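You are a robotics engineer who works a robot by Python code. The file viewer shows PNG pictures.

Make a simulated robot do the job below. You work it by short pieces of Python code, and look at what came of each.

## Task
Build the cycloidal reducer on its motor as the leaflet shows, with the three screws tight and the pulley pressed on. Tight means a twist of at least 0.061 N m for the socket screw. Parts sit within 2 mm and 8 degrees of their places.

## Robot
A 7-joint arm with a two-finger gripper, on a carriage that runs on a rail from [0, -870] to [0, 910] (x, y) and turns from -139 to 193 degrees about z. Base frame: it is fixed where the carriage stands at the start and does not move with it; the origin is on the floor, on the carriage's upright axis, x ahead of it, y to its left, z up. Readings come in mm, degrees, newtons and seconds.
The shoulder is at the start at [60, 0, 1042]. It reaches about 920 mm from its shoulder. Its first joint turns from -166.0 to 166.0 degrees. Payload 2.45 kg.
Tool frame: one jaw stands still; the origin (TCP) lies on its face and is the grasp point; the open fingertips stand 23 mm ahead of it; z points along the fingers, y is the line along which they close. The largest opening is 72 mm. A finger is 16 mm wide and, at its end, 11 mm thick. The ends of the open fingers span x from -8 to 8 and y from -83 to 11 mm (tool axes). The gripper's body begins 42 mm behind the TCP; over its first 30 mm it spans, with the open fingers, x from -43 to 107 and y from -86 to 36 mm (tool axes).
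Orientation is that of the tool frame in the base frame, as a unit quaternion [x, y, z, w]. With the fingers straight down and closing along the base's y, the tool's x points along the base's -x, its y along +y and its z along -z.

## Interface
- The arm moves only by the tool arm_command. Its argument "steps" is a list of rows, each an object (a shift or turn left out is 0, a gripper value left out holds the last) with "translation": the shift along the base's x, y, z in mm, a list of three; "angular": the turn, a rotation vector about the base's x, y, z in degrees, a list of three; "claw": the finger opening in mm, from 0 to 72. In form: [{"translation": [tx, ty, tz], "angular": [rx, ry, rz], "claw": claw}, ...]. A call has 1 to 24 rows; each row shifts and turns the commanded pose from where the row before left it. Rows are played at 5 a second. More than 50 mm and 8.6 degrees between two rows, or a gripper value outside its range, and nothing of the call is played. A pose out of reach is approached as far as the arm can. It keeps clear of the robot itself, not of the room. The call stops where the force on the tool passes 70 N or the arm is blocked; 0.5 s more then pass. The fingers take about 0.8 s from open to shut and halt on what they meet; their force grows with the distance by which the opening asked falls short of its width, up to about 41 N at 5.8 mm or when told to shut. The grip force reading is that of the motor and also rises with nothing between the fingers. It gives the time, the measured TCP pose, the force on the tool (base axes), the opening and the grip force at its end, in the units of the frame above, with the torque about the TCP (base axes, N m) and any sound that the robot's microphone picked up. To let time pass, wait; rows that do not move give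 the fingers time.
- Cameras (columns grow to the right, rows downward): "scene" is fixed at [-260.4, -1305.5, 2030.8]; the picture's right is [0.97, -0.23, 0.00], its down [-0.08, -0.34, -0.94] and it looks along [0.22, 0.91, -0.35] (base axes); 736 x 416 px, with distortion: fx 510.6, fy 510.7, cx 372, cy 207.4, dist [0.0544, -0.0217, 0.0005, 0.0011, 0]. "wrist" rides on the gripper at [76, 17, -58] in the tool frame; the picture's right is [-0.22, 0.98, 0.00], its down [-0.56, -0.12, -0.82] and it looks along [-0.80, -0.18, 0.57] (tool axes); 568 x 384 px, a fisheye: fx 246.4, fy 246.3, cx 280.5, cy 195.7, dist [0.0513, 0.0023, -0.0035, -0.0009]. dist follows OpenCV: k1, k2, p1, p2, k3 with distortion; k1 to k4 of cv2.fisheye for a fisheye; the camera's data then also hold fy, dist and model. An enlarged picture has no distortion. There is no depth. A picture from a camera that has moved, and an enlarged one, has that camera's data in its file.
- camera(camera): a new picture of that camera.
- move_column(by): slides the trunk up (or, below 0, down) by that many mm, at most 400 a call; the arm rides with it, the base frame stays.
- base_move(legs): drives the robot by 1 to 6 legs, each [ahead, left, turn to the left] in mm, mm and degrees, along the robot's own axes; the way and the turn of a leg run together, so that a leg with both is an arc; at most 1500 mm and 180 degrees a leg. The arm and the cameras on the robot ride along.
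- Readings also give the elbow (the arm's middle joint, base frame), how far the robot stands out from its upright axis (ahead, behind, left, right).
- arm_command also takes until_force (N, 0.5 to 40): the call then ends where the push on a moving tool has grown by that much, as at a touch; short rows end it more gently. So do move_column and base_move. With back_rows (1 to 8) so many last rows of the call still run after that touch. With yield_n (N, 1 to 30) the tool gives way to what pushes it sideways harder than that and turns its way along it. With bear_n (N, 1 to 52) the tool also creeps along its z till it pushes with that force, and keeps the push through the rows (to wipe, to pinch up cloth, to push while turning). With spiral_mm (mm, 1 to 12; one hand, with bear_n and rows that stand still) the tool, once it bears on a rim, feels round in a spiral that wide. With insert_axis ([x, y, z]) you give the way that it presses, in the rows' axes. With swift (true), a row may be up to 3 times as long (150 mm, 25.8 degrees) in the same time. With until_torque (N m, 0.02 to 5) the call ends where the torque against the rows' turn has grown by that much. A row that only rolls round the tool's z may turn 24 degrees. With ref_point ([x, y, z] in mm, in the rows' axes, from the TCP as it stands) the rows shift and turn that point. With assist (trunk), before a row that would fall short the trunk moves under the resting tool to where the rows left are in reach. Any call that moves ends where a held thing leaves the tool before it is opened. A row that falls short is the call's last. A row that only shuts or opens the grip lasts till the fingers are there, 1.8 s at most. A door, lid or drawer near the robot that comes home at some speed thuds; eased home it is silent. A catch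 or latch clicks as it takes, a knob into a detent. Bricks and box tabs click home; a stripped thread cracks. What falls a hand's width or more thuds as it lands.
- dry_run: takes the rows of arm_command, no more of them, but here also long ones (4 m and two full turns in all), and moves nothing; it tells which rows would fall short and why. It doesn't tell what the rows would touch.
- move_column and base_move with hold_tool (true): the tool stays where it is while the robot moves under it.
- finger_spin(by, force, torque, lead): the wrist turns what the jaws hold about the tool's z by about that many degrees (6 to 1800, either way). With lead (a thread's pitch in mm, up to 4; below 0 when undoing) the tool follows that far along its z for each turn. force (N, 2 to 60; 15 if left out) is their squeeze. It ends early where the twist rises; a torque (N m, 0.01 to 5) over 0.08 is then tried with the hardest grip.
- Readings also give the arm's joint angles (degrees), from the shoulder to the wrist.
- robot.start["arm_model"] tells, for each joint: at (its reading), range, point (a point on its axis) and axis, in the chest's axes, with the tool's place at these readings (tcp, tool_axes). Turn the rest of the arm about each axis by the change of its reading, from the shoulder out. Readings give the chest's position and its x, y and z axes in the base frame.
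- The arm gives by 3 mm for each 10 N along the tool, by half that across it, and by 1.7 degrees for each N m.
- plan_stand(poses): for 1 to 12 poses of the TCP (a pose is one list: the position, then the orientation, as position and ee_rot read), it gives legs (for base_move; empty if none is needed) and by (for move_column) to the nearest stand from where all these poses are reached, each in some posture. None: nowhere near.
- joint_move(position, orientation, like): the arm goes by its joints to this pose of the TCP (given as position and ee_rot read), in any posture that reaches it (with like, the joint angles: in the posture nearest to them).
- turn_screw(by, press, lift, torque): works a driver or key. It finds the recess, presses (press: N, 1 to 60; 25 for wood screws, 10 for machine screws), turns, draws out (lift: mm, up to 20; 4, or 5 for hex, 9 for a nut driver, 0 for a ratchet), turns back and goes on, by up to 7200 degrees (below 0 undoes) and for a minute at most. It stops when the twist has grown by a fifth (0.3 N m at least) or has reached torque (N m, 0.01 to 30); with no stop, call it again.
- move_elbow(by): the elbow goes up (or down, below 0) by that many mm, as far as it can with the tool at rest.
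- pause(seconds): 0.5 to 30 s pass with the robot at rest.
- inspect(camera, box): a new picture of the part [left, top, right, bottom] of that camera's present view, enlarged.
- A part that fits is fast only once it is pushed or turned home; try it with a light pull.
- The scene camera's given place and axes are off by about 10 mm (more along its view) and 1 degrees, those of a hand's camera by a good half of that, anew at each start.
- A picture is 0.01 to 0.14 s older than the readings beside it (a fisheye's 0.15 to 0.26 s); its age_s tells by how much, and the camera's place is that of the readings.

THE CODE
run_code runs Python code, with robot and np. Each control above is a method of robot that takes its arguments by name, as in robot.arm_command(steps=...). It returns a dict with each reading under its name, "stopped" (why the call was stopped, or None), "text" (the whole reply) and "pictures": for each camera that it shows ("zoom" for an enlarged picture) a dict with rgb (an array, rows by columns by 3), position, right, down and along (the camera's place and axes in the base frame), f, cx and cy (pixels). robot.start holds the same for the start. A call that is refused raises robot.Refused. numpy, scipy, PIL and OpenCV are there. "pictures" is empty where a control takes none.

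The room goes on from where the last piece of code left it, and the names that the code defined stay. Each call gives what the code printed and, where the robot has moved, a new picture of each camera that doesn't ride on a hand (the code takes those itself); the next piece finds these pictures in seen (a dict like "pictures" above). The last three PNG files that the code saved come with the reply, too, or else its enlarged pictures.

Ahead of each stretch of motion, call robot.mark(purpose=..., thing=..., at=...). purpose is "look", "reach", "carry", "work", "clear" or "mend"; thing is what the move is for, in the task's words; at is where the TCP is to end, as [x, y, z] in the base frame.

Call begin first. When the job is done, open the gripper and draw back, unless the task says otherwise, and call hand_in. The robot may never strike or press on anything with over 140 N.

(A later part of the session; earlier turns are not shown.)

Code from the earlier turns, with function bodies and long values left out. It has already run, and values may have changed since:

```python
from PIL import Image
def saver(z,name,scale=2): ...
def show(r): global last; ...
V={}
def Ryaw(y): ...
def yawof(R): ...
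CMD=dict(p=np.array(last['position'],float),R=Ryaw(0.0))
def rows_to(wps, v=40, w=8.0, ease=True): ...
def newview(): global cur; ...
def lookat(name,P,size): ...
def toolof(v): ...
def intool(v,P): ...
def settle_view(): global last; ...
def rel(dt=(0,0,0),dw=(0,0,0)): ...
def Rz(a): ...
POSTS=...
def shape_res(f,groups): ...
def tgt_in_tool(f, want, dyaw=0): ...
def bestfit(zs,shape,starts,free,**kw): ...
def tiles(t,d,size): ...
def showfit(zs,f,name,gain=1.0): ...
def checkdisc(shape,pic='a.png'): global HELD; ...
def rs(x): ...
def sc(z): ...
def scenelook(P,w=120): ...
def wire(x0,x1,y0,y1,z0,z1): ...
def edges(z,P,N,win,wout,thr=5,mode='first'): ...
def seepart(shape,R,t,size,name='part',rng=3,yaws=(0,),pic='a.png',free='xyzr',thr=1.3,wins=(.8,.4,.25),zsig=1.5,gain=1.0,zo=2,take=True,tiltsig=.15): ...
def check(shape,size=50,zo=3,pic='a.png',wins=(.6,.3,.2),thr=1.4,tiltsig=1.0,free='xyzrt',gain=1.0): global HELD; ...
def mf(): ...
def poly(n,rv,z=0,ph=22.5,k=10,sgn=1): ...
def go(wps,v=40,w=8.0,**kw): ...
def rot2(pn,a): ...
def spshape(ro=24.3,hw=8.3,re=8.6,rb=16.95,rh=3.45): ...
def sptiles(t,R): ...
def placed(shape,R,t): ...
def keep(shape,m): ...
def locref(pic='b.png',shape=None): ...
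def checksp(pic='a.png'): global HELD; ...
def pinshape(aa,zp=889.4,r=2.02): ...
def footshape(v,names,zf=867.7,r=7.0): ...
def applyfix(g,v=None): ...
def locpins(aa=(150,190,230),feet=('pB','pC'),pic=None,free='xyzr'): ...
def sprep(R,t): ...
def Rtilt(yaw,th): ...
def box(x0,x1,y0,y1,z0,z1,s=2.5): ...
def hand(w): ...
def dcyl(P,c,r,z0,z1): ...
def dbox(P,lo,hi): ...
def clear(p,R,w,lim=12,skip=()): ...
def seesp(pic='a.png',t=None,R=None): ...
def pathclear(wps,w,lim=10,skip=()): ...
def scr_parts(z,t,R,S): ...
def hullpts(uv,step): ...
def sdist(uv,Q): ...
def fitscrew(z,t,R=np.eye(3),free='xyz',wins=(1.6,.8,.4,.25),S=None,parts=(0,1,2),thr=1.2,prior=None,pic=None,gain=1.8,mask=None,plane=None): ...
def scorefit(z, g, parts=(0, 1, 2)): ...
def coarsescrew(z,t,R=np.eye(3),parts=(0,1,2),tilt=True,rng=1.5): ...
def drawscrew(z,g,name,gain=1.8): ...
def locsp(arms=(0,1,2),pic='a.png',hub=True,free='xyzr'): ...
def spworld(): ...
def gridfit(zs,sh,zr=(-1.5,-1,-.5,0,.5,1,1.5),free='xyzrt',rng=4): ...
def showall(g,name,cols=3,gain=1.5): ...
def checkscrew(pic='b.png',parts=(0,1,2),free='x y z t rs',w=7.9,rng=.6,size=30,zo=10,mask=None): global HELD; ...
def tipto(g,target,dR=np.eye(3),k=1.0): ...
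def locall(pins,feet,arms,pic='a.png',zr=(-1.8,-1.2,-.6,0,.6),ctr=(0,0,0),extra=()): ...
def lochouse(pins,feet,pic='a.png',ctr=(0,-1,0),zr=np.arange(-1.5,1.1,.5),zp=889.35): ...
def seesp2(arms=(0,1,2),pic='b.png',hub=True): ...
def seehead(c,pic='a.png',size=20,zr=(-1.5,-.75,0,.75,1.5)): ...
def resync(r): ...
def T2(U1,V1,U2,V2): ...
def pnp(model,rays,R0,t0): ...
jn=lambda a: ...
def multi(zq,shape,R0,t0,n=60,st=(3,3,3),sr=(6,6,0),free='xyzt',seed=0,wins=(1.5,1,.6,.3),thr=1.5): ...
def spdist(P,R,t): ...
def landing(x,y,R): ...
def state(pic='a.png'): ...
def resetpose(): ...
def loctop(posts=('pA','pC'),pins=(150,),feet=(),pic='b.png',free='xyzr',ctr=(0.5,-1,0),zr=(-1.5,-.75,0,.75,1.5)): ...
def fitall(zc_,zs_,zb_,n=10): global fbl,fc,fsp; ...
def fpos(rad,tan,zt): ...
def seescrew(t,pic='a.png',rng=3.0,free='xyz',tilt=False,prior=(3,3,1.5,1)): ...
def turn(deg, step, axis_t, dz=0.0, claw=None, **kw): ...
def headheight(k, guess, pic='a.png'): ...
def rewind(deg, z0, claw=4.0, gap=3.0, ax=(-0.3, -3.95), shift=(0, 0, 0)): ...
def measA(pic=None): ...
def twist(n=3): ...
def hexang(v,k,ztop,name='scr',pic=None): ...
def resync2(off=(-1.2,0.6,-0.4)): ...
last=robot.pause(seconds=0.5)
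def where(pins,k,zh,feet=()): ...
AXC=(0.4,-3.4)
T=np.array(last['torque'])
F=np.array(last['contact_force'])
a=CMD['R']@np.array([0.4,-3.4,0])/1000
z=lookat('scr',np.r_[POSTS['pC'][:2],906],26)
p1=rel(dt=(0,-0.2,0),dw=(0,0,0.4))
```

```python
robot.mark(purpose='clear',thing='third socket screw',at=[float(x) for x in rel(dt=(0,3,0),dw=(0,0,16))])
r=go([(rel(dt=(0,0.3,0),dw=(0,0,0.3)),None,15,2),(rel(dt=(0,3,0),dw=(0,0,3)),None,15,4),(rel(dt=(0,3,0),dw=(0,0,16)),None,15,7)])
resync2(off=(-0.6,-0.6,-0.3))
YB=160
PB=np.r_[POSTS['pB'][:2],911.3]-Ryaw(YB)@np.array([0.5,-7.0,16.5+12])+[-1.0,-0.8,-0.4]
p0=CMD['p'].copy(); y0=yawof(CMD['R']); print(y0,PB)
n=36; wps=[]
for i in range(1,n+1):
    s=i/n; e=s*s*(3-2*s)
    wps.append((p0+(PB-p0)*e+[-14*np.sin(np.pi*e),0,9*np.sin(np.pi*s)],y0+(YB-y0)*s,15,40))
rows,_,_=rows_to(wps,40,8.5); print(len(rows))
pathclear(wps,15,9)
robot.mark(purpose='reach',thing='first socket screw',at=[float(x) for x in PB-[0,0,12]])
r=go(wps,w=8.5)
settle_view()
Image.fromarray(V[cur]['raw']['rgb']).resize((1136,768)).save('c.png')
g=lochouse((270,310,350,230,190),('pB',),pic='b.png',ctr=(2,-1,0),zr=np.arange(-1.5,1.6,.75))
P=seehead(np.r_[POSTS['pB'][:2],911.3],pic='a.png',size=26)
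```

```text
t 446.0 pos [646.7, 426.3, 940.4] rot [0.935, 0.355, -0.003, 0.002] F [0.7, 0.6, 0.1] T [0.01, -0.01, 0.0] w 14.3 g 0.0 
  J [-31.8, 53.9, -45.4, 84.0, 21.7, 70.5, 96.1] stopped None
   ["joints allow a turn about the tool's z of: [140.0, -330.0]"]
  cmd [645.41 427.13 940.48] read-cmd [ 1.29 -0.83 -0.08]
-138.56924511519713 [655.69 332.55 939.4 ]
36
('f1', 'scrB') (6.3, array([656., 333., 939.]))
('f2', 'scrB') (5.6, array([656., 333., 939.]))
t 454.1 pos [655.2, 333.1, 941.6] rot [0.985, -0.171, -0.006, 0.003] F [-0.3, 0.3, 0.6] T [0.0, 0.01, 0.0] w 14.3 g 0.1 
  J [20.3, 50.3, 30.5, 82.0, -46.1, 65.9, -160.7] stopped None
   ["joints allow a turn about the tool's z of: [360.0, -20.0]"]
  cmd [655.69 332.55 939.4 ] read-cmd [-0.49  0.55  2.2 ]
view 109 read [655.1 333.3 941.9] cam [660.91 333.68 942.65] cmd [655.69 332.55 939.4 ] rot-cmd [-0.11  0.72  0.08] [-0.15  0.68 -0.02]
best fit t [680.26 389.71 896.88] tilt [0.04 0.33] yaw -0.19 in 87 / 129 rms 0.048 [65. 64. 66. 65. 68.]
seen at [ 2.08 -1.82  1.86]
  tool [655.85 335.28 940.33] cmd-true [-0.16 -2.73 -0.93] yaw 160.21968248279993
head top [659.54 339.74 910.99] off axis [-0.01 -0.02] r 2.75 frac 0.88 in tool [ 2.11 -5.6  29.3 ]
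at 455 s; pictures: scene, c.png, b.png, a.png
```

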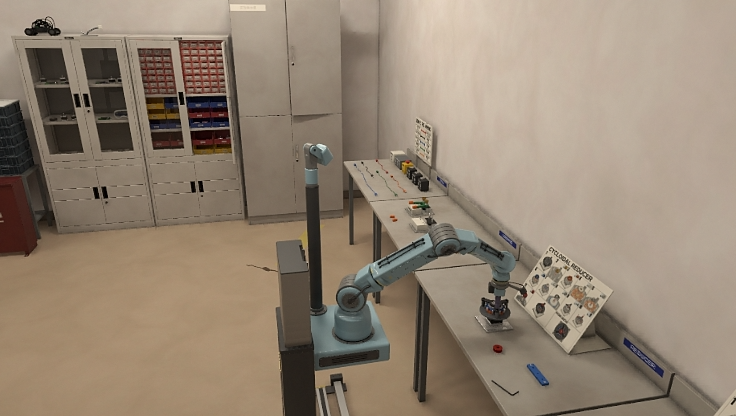

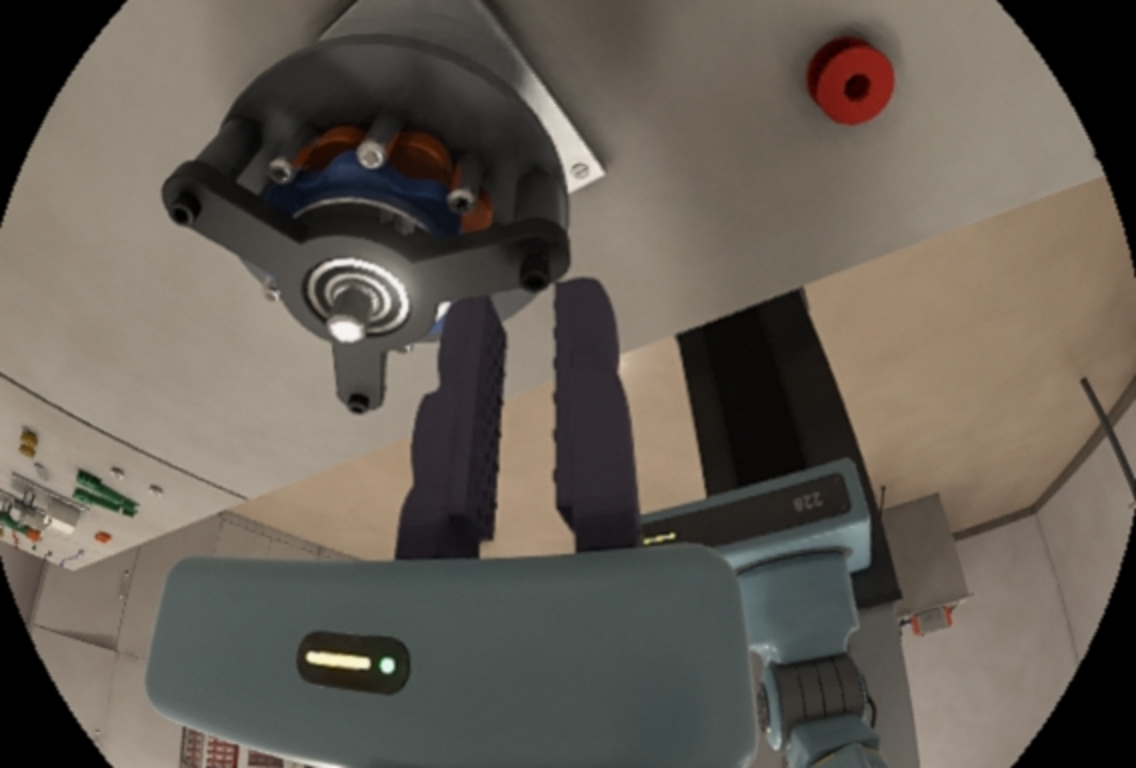

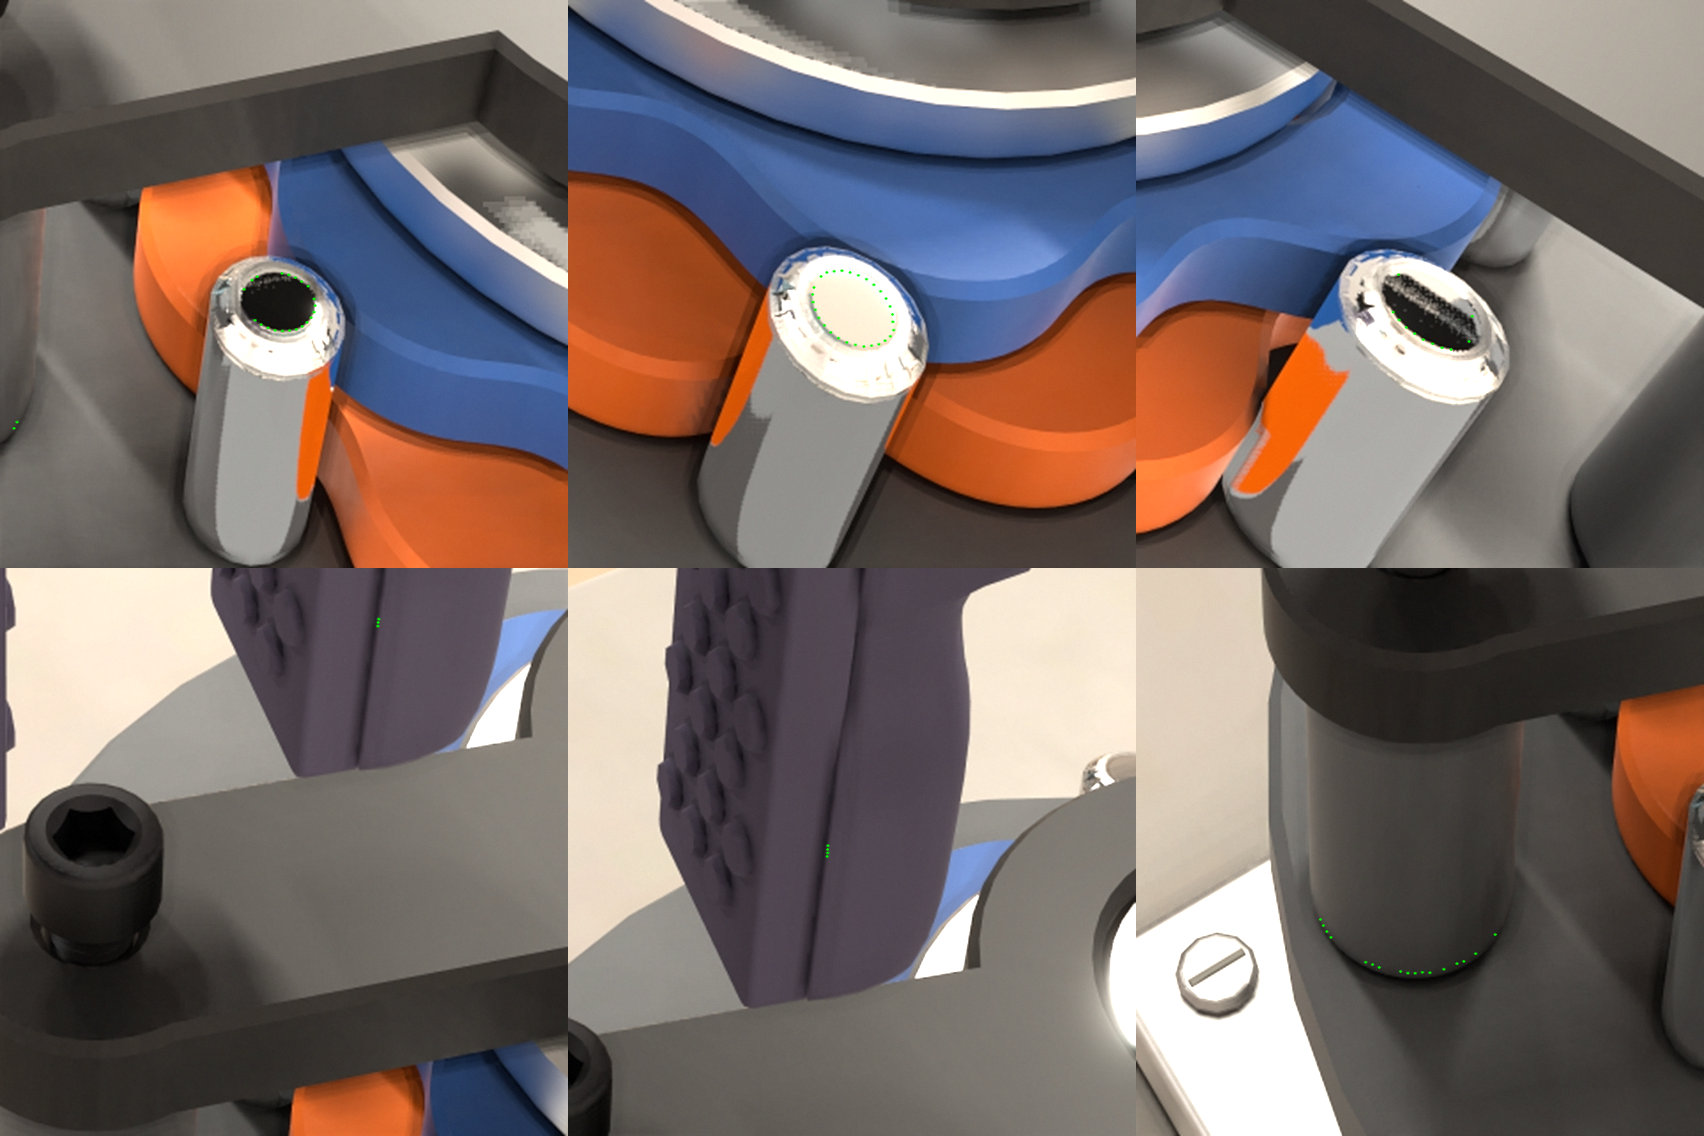

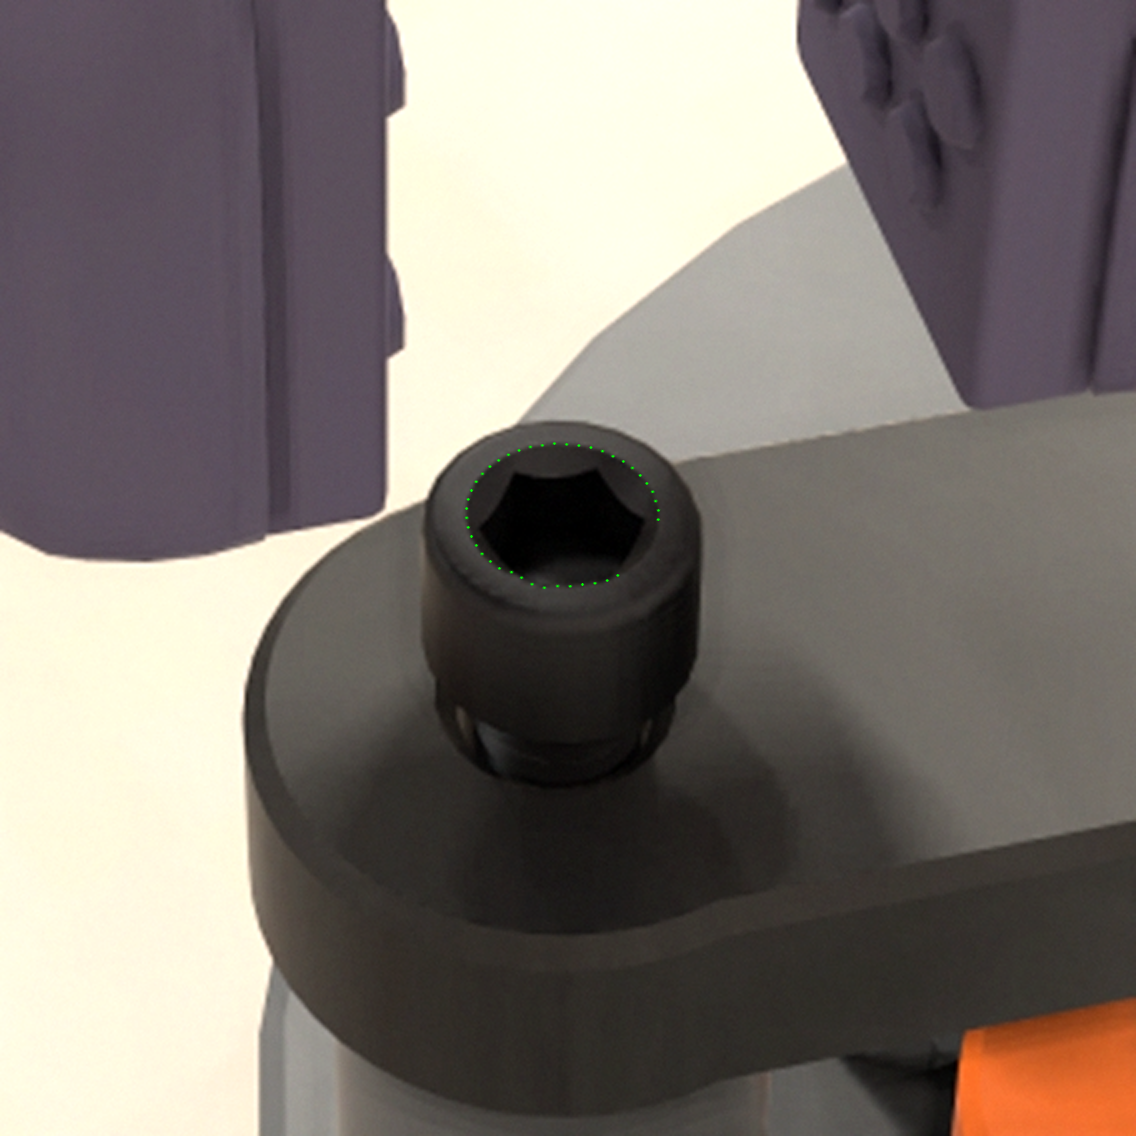

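```python
zp=lookat('pul',(612.4,217.8,812),50); saver(zp,'b.png'); VP1=cur
zs_=lookat('stub',(678,391.3,912),26); saver(zs_,'c.png')
r=go([(rel(dt=(1.2,0.3,5)),None,15,5),(rel(dt=(1.4,0.2,11.8)),None,15,3.5)])
def seeB(zh,pic='a.png'):
    settle_view()
    g=lochouse((270,310,350),('pB','pA'),pic=None,ctr=(2,-1.3,0),zr=np.arange(-1.5,2.1,.7))
    P=seehead(np.r_[POSTS['pB'][:2],zh],pic=pic,size=26)
    return P
P=seeB(911.2)
```

```text
t 455.7 pos [657.8, 333.1, 929.3] rot [0.985, -0.173, -0.005, 0.002] F [0.7, -0.3, -0.5] T [0.02, 0.0, 0.02] w 14.3 g 0.0 
  J [20.1, 51.3, 30.2, 81.9, -46.3, 64.8, -159.9] stopped None
   ["joints allow a turn about the tool's z of: [360.0, -20.0]"]
  cmd [656.94 331.88 927.6 ] read-cmd [0.86 1.22 1.7 ]
view 110 read [657.6 333.1 929.3] cam [663.12 332.85 930.52] cmd [656.94 331.88 927.6 ] rot-cmd [-0.11  0.72  0.08] [-0.17  0.67 -0.01]
best fit t [680.78 389.89 895.39] tilt [-0.11  0.04] yaw -0.05 in 107 / 163 rms 0.047 [86. 85. 80. 85. 84. 85.]
seen at [ 2.6  -1.64  0.38]
  tool [657.79 334.53 929.4 ] cmd-true [-0.85 -2.65 -1.8 ] yaw 160.08574851827757
head top [659.52 339.7  911.11] off axis [-0.04 -0.05] r 2.77 frac 0.96 in tool [ 0.06 -5.53 18.27]
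at 456 s; pictures: scene, b.png, c.png, a.png
```

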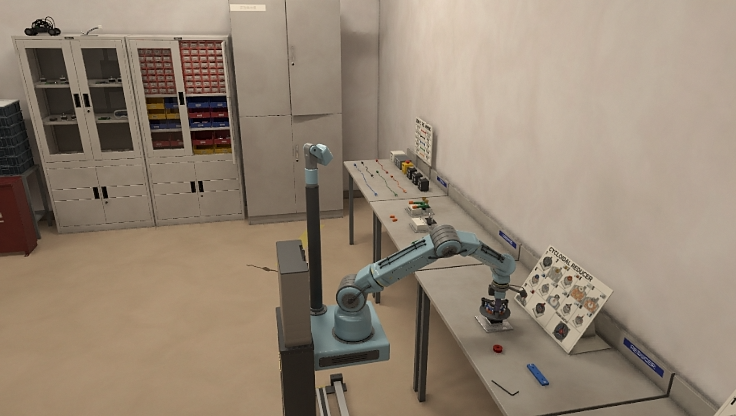

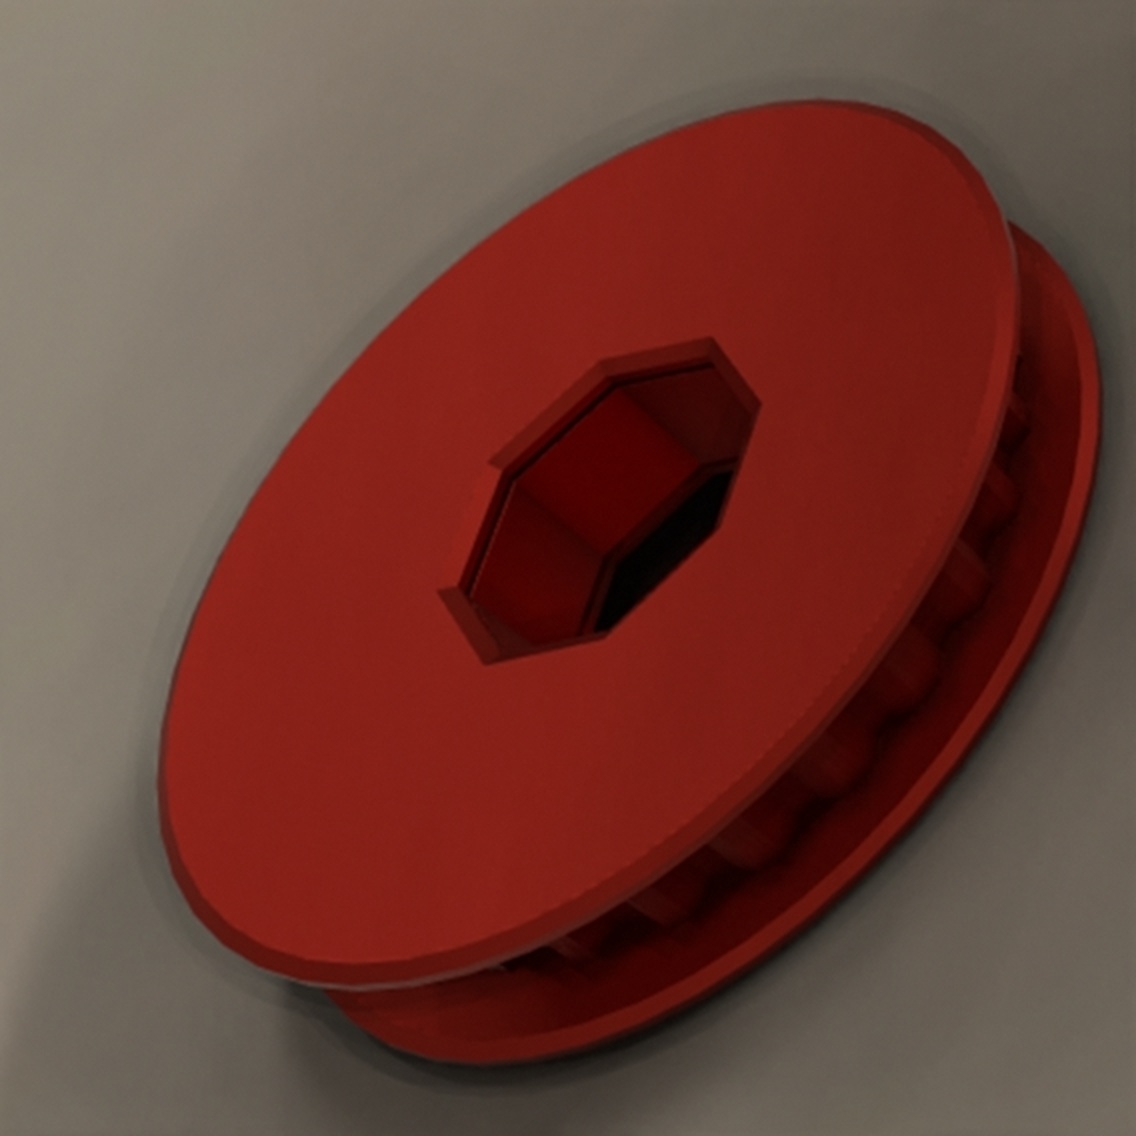

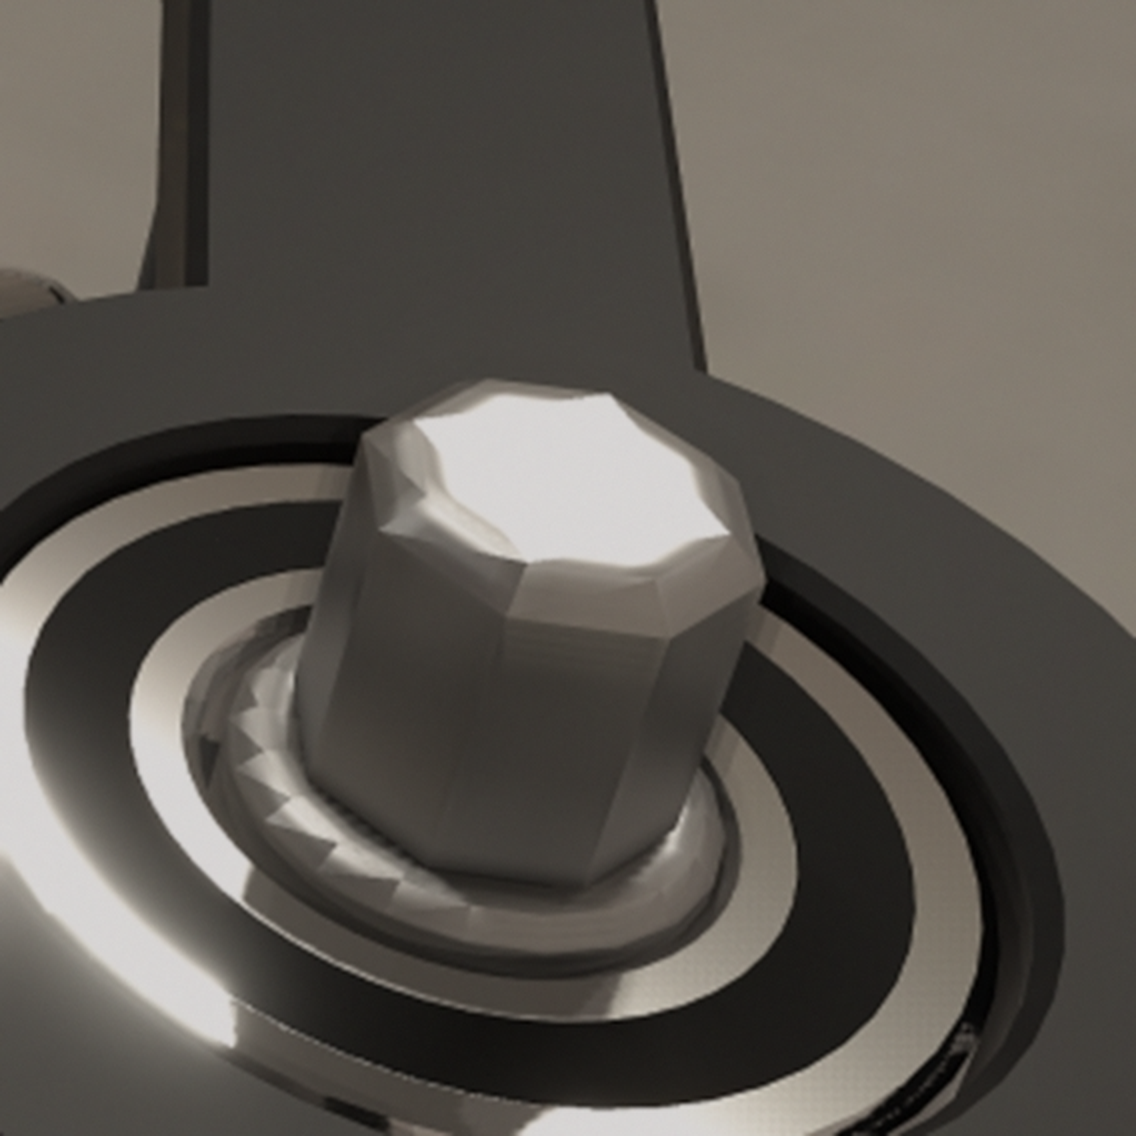

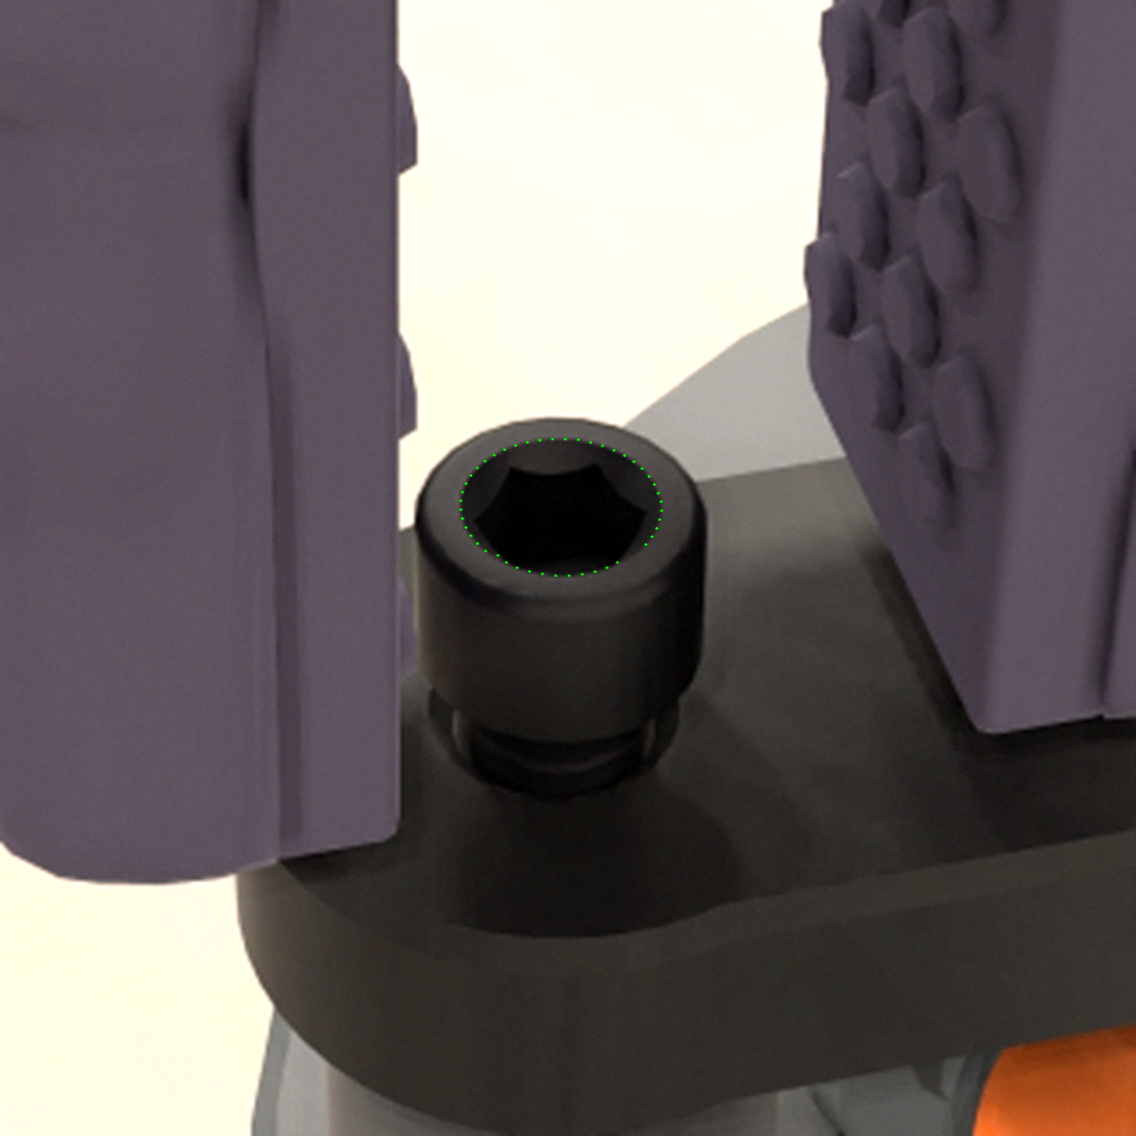

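```python
robot.mark(purpose='work',thing='first socket screw',at=[float(x) for x in rel(dt=(0,-1.6,1.0))])
p1=rel(dt=(0,-1.5,1.0))
r=go([(p1,None,15,2.5),(p1,None,4.0,2),(p1,None,4.0,2)])
AXB=(0.1,-3.5)
if 7<last['width']<8.8 and np.linalg.norm(last['contact_force'])<8:
    turn(352,16,AXB,dz=-0.78,until_torque=0.08)
    P=seeB(910.3)
```

```text
t 457.1 pos [659.3, 335.6, 928.1] rot [0.985, -0.173, -0.006, 0.001] F [0.0, 2.8, 0.4] T [0.01, 0.02, -0.02] w 7.9 g 28.1 
  J [20.0, 51.5, 30.2, 81.9, -46.2, 64.6, -159.8] stopped None
   ['mean force: [1.18, 1.84, 0.63]', "joints allow a turn about the tool's z of: [360.0, -20.0]"]
  cmd [657.45 333.29 926.6 ] read-cmd [1.85 2.31 1.5 ]
t 461.9 pos [658.1, 335.6, 927.4] rot [0.995, -0.104, -0.004, 0.0] F [2.4, 2.8, -4.4] T [0.05, -0.09, 0.0] w 7.9 g 32.7 
  J [-27.3, 61.9, -58.1, 82.1, 32.0, 79.2, 130.8] stopped None
   ["joints allow a turn about the tool's z of: [100.0, -360.0]"]
  turned 352.0 cmd [657.92 333.14 925.82] read-cmd [0.18 2.46 1.58]
view 111 read [658.  335.6 927.4] cam [663.3  336.99 927.9 ] cmd [657.92 333.14 925.82] rot-cmd [-0.08  0.35  0.07] [ 0.01  0.33 -0.15]
best fit t [680.18 391.34 894.69] tilt [-0.19 -0.02] yaw -0.04 in 114 / 156 rms 0.041 [94. 94. 77. 74. 72. 72.]
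seen at [ 2.   -0.2  -0.32]
  tool [658.7  336.37 927.79] cmd-true [-0.78 -3.23 -1.97] yaw 167.99626580886564
head top [659.54 339.72 910.38] off axis [-0.02 -0.04] r 2.75 frac 0.75 in tool [ 0.24 -3.42 17.41]
at 462 s; pictures: scene, a.png
```

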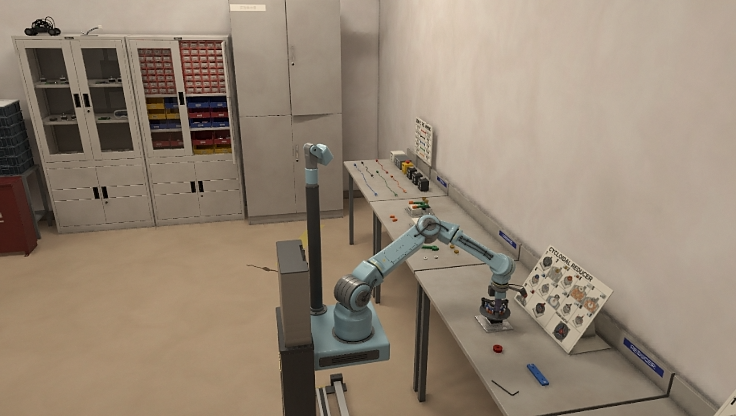

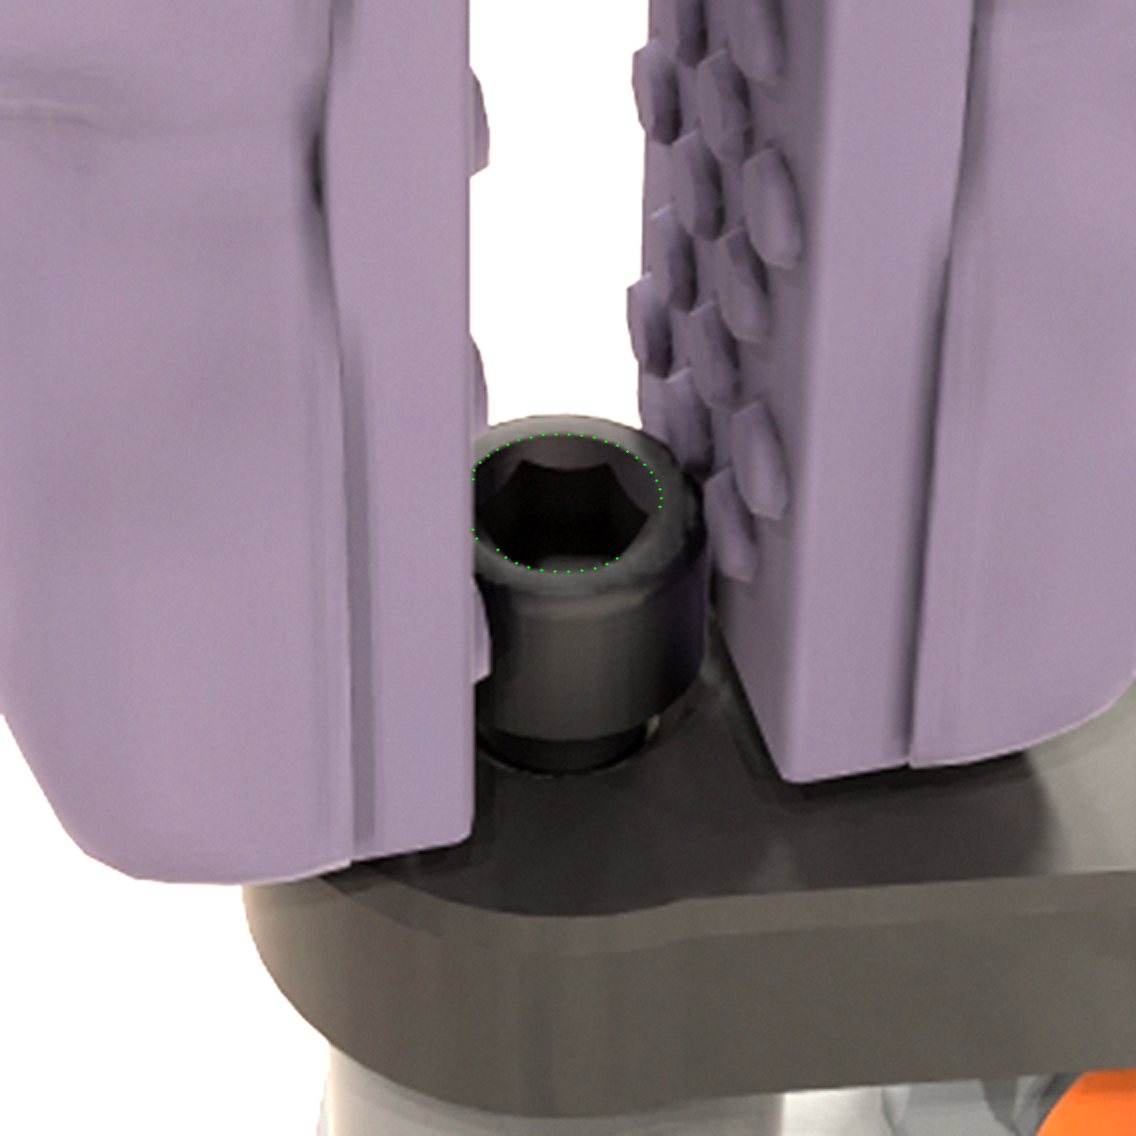

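```python
def back(deg,dz,ax,gap=3.0,step=16.0):
    n=int(np.ceil(deg/step-1e-6)); ref=CMD['R']@np.array([ax[0],ax[1]-gap,0.]); a=CMD['R'][:,1]*gap+[0,0,dz]; op=8.5+2*gap
    rows=[dict(claw=op),dict(translation=[float(x) for x in a],claw=op)]+[dict(angular=[0.,0.,deg/n]) for i in range(n)]
    r=robot.arm_command(steps=rows,ref_point=[float(x) for x in ref]); show(r)
    assert not r['stopped']
    c=CMD['p']+ref+a; CMD['p']=c-Rz(deg)@ref; CMD['R']=Rz(deg)@CMD['R']
def grab(P,claw,zt=927.5):
    h=intool(cur,P); zt_=toolof(cur)[1][2]
    assert abs(h[0])<4 and -9.5<h[1]<-4 and abs(zt-zt_)<4.5,(h,zt_)
    dz=zt-zt_; dz=np.sign(dz)*max(abs(dz)-0.3,0)
    p1=rel(dt=((h[0]-0.3)*.7,h[1]+4.3,0),dw=(0,0,dz))
    go([(p1,None,None,3.2),(p1,None,claw,2),(p1,None,claw,2)])
    assert 7<last['width']<8.8 and np.linalg.norm(last['contact_force'])<9
zh=910.38
for k in range(2):
    free=toolof(cur)[1][2]-last['contact_force'][2]*.3 if k==0 else last['position'][2]+.3-last['contact_force'][2]*.3
    back(352,np.clip(927.8-free,-2,1.5),AXB)
    P=seeB(zh); zh=P[2]
    grab(P,4.0)
    turn(352,16,AXB,dz=-0.78,until_torque=0.08); zh-=0.78
    if last['stopped'] or np.linalg.norm(last['contact_force'])>9: break
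```

```text
t 468.4 pos [655.7, 332.9, 928.5] rot [0.985, -0.171, -0.004, 0.0] F [0.3, 0.5, -0.2] T [0.01, -0.01, -0.01] w 14.1 g 0.0 
  J [21.0, 51.5, 31.4, 82.6, -47.3, 64.2, -159.2] stopped None
   ["joints allow a turn about the tool's z of: [360.0, -20.0]"]
view 112 read [655.7 332.8 928.6] cam [660.82 332.68 928.17] cmd [656.43 330.47 924.99] rot-cmd [0.06 0.34 0.08] [0.07 0.29 0.09]
best fit t [679.82 390.9  894.79] tilt [-0.11 -0.02] yaw -0.14 in 111 / 160 rms 0.045 [90. 90. 90. 89. 90. 91.]
seen at [ 1.64 -0.64 -0.22]
  tool [656.77 333.27 928.51] cmd-true [-0.34 -2.79 -3.52] yaw 160.2211864813871
head top [659.51 339.7  910.32] off axis [-0.04 -0.06] r 2.77 frac 0.85 in tool [ 0.53 -6.97 18.18]
t 469.8 pos [657.0, 335.7, 928.0] rot [0.985, -0.171, -0.003, 0.0] F [1.0, 2.8, 0.1] T [0.01, -0.03, 0.0] w 7.9 g 30.1 
  J [20.7, 51.6, 31.4, 82.4, -47.2, 64.1, -158.9] stopped None
   ['mean force: [1.16, 2.51, 0.07]', "joints allow a turn about the tool's z of: [360.0, -20.0]"]
  cmd [657.49 332.92 924.28] read-cmd [-0.49  2.78  3.72]
t 474.8 pos [658.2, 335.3, 927.3] rot [0.994, -0.109, -0.005, -0.002] F [-3.0, 5.0, -0.4] T [0.17, 0.0, 0.04] w 7.9 g 30.5 
  J [-26.9, 61.6, -57.3, 82.1, 31.6, 78.7, 131.7] stopped None
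   ["joints allow a turn about the tool's z of: [100.0, -360.0]"]
  turned 352.0 cmd [657.95 332.78 923.5 ] read-cmd [0.25 2.52 3.8 ]
t 480.7 pos [656.2, 331.7, 927.1] rot [0.985, -0.172, -0.004, 0.001] F [0.5, 0.8, 0.2] T [-0.01, -0.04, -0.03] w 14.4 g 0.1 
  J [21.2, 51.7, 31.8, 82.6, -47.8, 64.3, -158.9] stopped None
   ["joints allow a turn about the tool's z of: [360.0, -20.0]"]
view 113 read [656.1 331.3 927.3] cam [660.92 331.52 928.12] cmd [656.46 330.1  923.58] rot-cmd [-0.03  0.47  0.08] [ 0.    0.47 -0.01]
best fit t [680.41 390.33 895.09] tilt [-0.15  0.04] yaw -0.16 in 112 / 158 rms 0.049 [89. 88. 89. 88. 89. 88.]
seen at [ 2.23 -1.2   0.08]
  tool [656.42 332.47 927.46] cmd-true [ 0.04 -2.37 -3.88] yaw 160.19166552851652
head top [659.52 339.7  909.51] off axis [-0.04 -0.05] r 2.77 frac 0.77 in tool [ 0.6  -7.86 17.95]
t 482.5 pos [659.2, 335.6, 925.9] rot [0.985, -0.172, -0.004, 0.0] F [1.4, 2.0, 0.1] T [0.02, -0.1, 0.02] w 7.9 g 31.8 
  J [20.9, 51.9, 31.7, 82.2, -47.8, 64.4, -158.7] stopped None
   ['mean force: [0.73, 2.43, -0.11]', "joints allow a turn about the tool's z of: [360.0, -20.0]"]
  cmd [657.88 333.37 923.58] read-cmd [1.32 2.23 2.32]
t 487.3 pos [659.4, 334.8, 927.7] rot [0.994, -0.105, -0.006, 0.001] F [1.4, 3.2, -0.1] T [0.01, -0.01, -0.05] w 7.9 g 31.1 
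  J [-26.7, 61.4, -56.6, 81.8, 30.8, 78.4, 132.1] stopped None
   ["joints allow a turn about the tool's z of: [100.0, -360.0]"]
  turned 352.0 cmd [658.34 333.23 922.8 ] read-cmd [1.06 1.57 4.9 ]
at 487 s; pictures: scene, a.png
```

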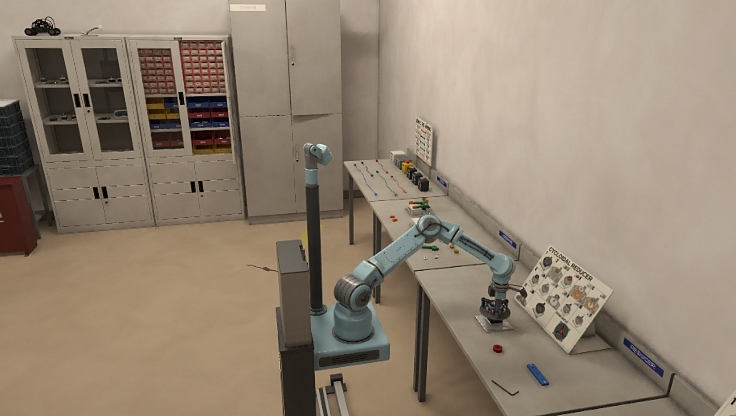

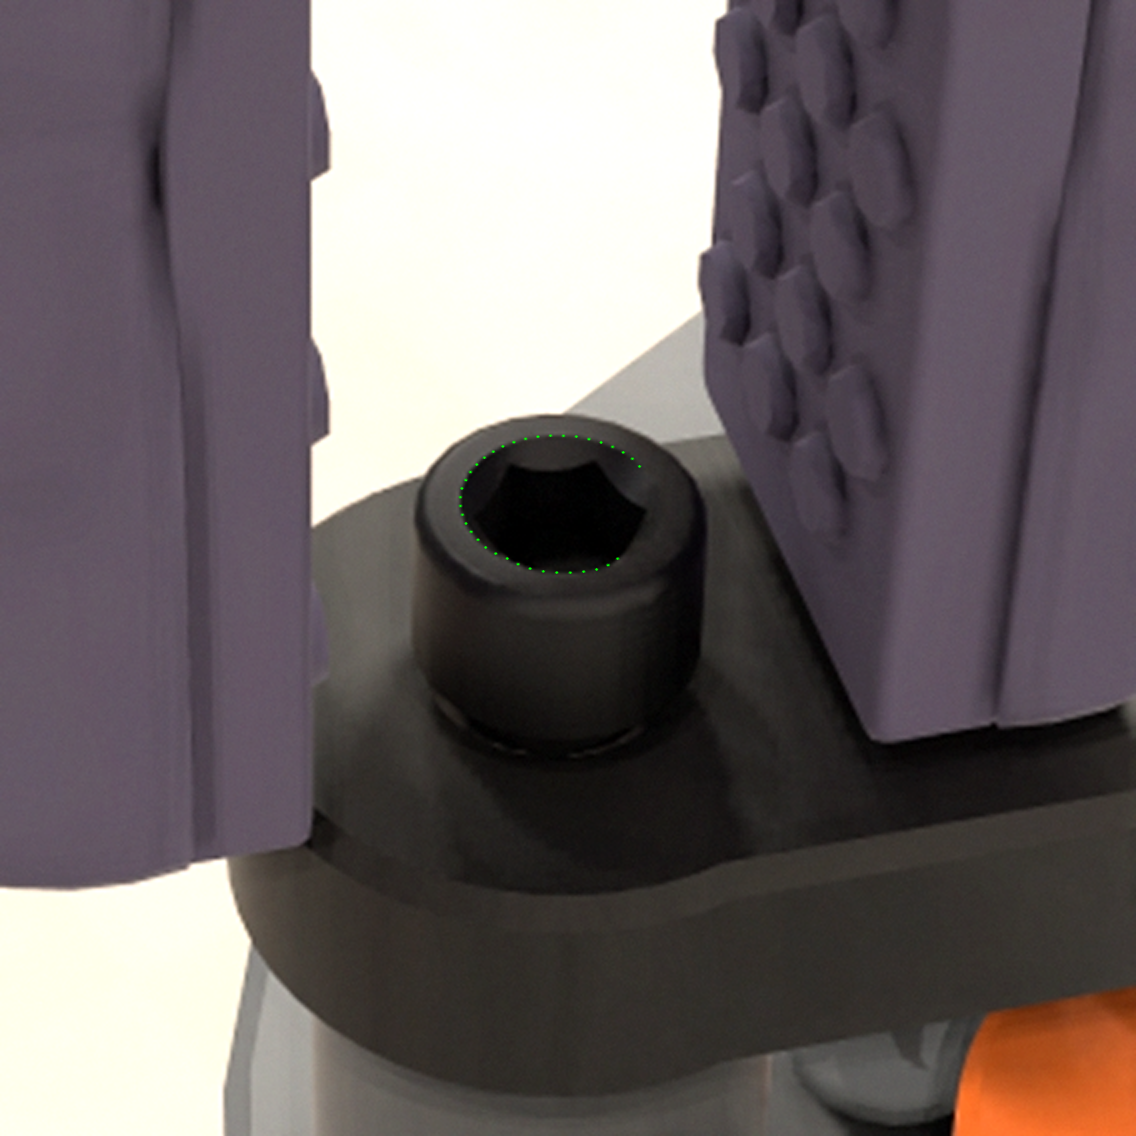

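```python
back(352,0.0,AXB)
P=seeB(zh); zh=P[2]
grab(P,2.0,927.3)
d=turn(352,16,AXB,dz=-0.75,until_torque=0.10); zh-=0.78*d/352
P=seeB(zh)
```

```text
t 492.7 pos [656.0, 332.2, 927.5] rot [0.985, -0.17, -0.004, 0.002] F [0.9, 0.2, 0.0] T [-0.01, -0.04, -0.03] w 13.8 g 0.1 
  J [21.3, 51.7, 32.1, 82.6, -48.3, 64.4, -158.7] stopped None
   ["joints allow a turn about the tool's z of: [360.0, -20.0]"]
view 114 read [656.  332.1 927.3] cam [660.99 332.53 927.36] cmd [656.85 330.55 922.8 ] rot-cmd [-0.03  0.47  0.08] [-0.08  0.29 -0.  ]
best fit t [680.59 390.66 895.18] tilt [0.11 0.29] yaw -0.29 in 112 / 160 rms 0.050 [83. 83. 83. 81. 86. 80.]
seen at [ 2.41 -0.88  0.17]
  tool [656.22 333.14 927.16] cmd-true [ 0.63 -2.59 -4.36] yaw 160.32773193008094
head top [659.48 339.66 908.52] off axis [-0.07 -0.1 ] r 2.76 frac 0.85 in tool [ 0.89 -7.3  18.61]
t 494.3 pos [658.1, 335.7, 925.9] rot [0.985, -0.172, -0.004, 0.0] F [2.2, 3.3, -0.2] T [0.04, -0.07, 0.03] w 8.0 g 21.4 
  J [21.0, 51.9, 32.0, 82.2, -48.2, 64.6, -158.5] stopped None
   ['mean force: [1.83, 2.41, 0.09]', "joints allow a turn about the tool's z of: [360.0, -20.0]"]
  cmd [658.26 333.23 922.8 ] read-cmd [-0.16  2.47  3.1 ]
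t 499.2 pos [658.7, 334.6, 926.7] rot [0.994, -0.107, -0.003, -0.002] F [-0.8, 1.7, -0.3] T [0.12, 0.08, 0.02] w 8.0 g 20.8 
  J [-26.4, 60.9, -55.8, 82.0, 30.7, 77.5, 132.7] stopped None
   ["joints allow a turn about the tool's z of: [100.0, -360.0]"]
  turned 352.0 cmd [658.73 333.08 922.05] read-cmd [-0.03  1.52  4.65]
view 115 read [658.7 334.7 926.7] cam [663.91 335.13 926.2 ] cmd [658.73 333.08 922.05] rot-cmd [ 0.14  0.22 -0.17] [ 0.21  0.24 -0.34]
best fit t [680.79 390.19 894.82] tilt [-0.1  -0.05] yaw -0.02 in 111 / 153 rms 0.041 [93. 91. 89. 90. 90. 90.]
seen at [ 2.61 -1.35 -0.19]
  tool [658.74 336.2  926.57] cmd-true [-0.01 -3.12 -4.52] yaw 167.76253978270472
head top [659.55 339.73 907.96] off axis [-0.01 -0.02] r 2.76 frac 0.77 in tool [ 0.15 -3.55 18.62]
at 500 s; pictures: scene, a.png
```

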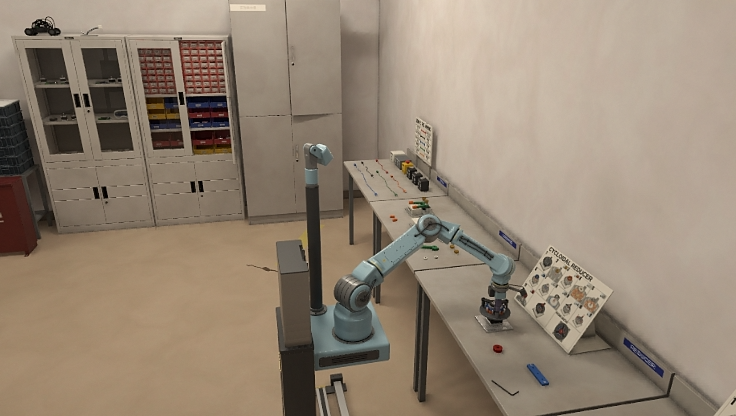

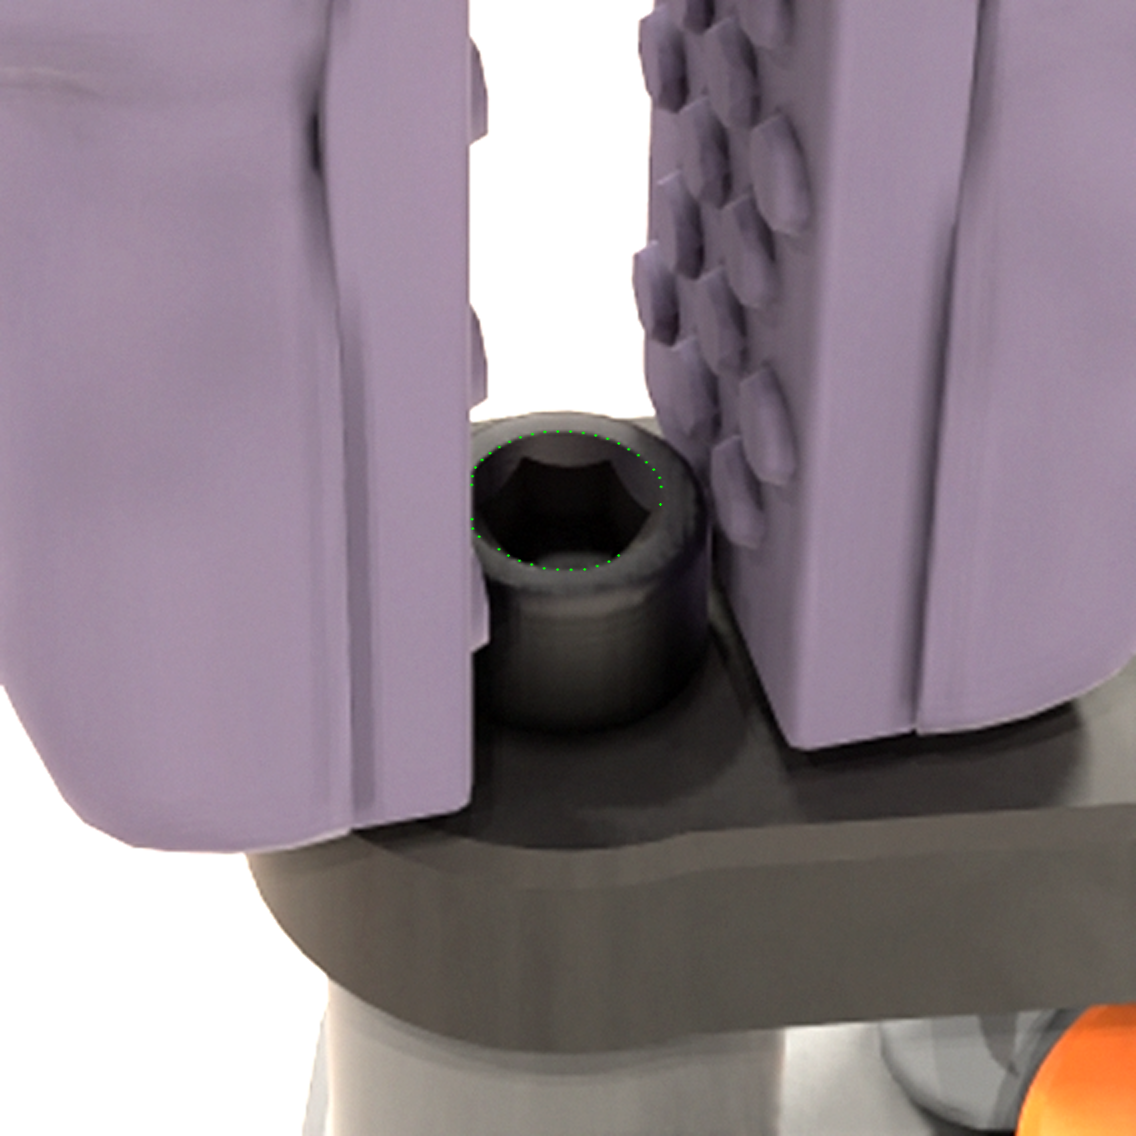

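```python
back(304,0.2,AXB)
def seeB2(zh,pins,pic='a.png'):
    settle_view()
    g=lochouse(pins,('pB',),pic=None,ctr=(2,-1.3,0),zr=np.arange(-1.5,2.1,.7))
    return seehead(np.r_[POSTS['pB'][:2],zh],pic=pic,size=26)
P=seeB2(907.95,(270,310,350,190))
_=hexang(cur,'pB',907.9)
grab(P,0.0,926.9)
d=turn(144,6,AXB,dz=-0.2,until_torque=0.11)
```

```text
t 504.6 pos [653.5, 334.8, 929.6] rot [0.831, -0.557, -0.004, 0.0] F [-0.3, 0.6, 0.0] T [0.0, 0.04, 0.03] w 14.3 g 0.1 
  J [16.6, 49.4, 23.5, 83.2, -38.6, 61.2, -115.3] stopped None
   ["joints allow a turn about the tool's z of: [360.0, -70.0]"]
view 116 read [653.3 335.  929.6] cam [657.72 333.76 929.24] cmd [653.49 334.14 922.25] rot-cmd [ 0.26  0.38 -0.08] [ 0.3   0.26 -0.05]
best fit t [679.68 390.19 895.69] tilt [ 0.05 -0.15] yaw -0.36 in 121 / 179 rms 0.054 [86. 88. 86. 87. 88. 89.]
seen at [ 1.5  -1.35  0.68]
  tool [654.44 335.61 928.85] cmd-true [-0.95 -1.47 -6.6 ] yaw 112.29539505865404
head top [659.5  339.75 907.96] off axis [-0.06 -0.01] r 2.78 frac 1.00 in tool [-1.77 -6.37 20.87]
view 116 corner at 1.5 (world), 9.2 from the hand; fit 0.053; frac 1.00
t 506.1 pos [656.2, 337.4, 926.7] rot [0.829, -0.559, -0.002, 0.0] F [3.6, -0.4, 0.1] T [0.04, -0.04, 0.01] w 8.2 g 40.8 
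  J [16.3, 49.7, 23.3, 82.9, -38.6, 61.0, -114.8] stopped None
   ['mean force: [3.38, -0.47, -0.06]', "joints allow a turn about the tool's z of: [360.0, -70.0]"]
  cmd [654.87 336.26 920.6 ] read-cmd [1.33 1.14 6.1 ]
t 513.2 pos [656.6, 341.8, 926.3] rot [-0.135, 0.991, 0.001, 0.007] F [-0.9, -0.6, 0.7] T [-0.02, 0.1, 0.03] w 7.1 g 40.7 
  J [2.8, 47.4, 0.9, 83.3, -15.7, 56.8, -32.3] stopped stopped in row 18: the torque grew by the amount asked; the commanded pose is now the measured one
   ["joints allow a turn about the tool's z of: [300.0, -160.0]", 'stopped in row 18: the torque grew by the amount asked; the commanded pose is now the measured one']
  turned 96.5 cmd [657.31 340.88 920.47] read-cmd [-0.71  0.92  5.83]
at 513 s; pictures: scene, a.png
```

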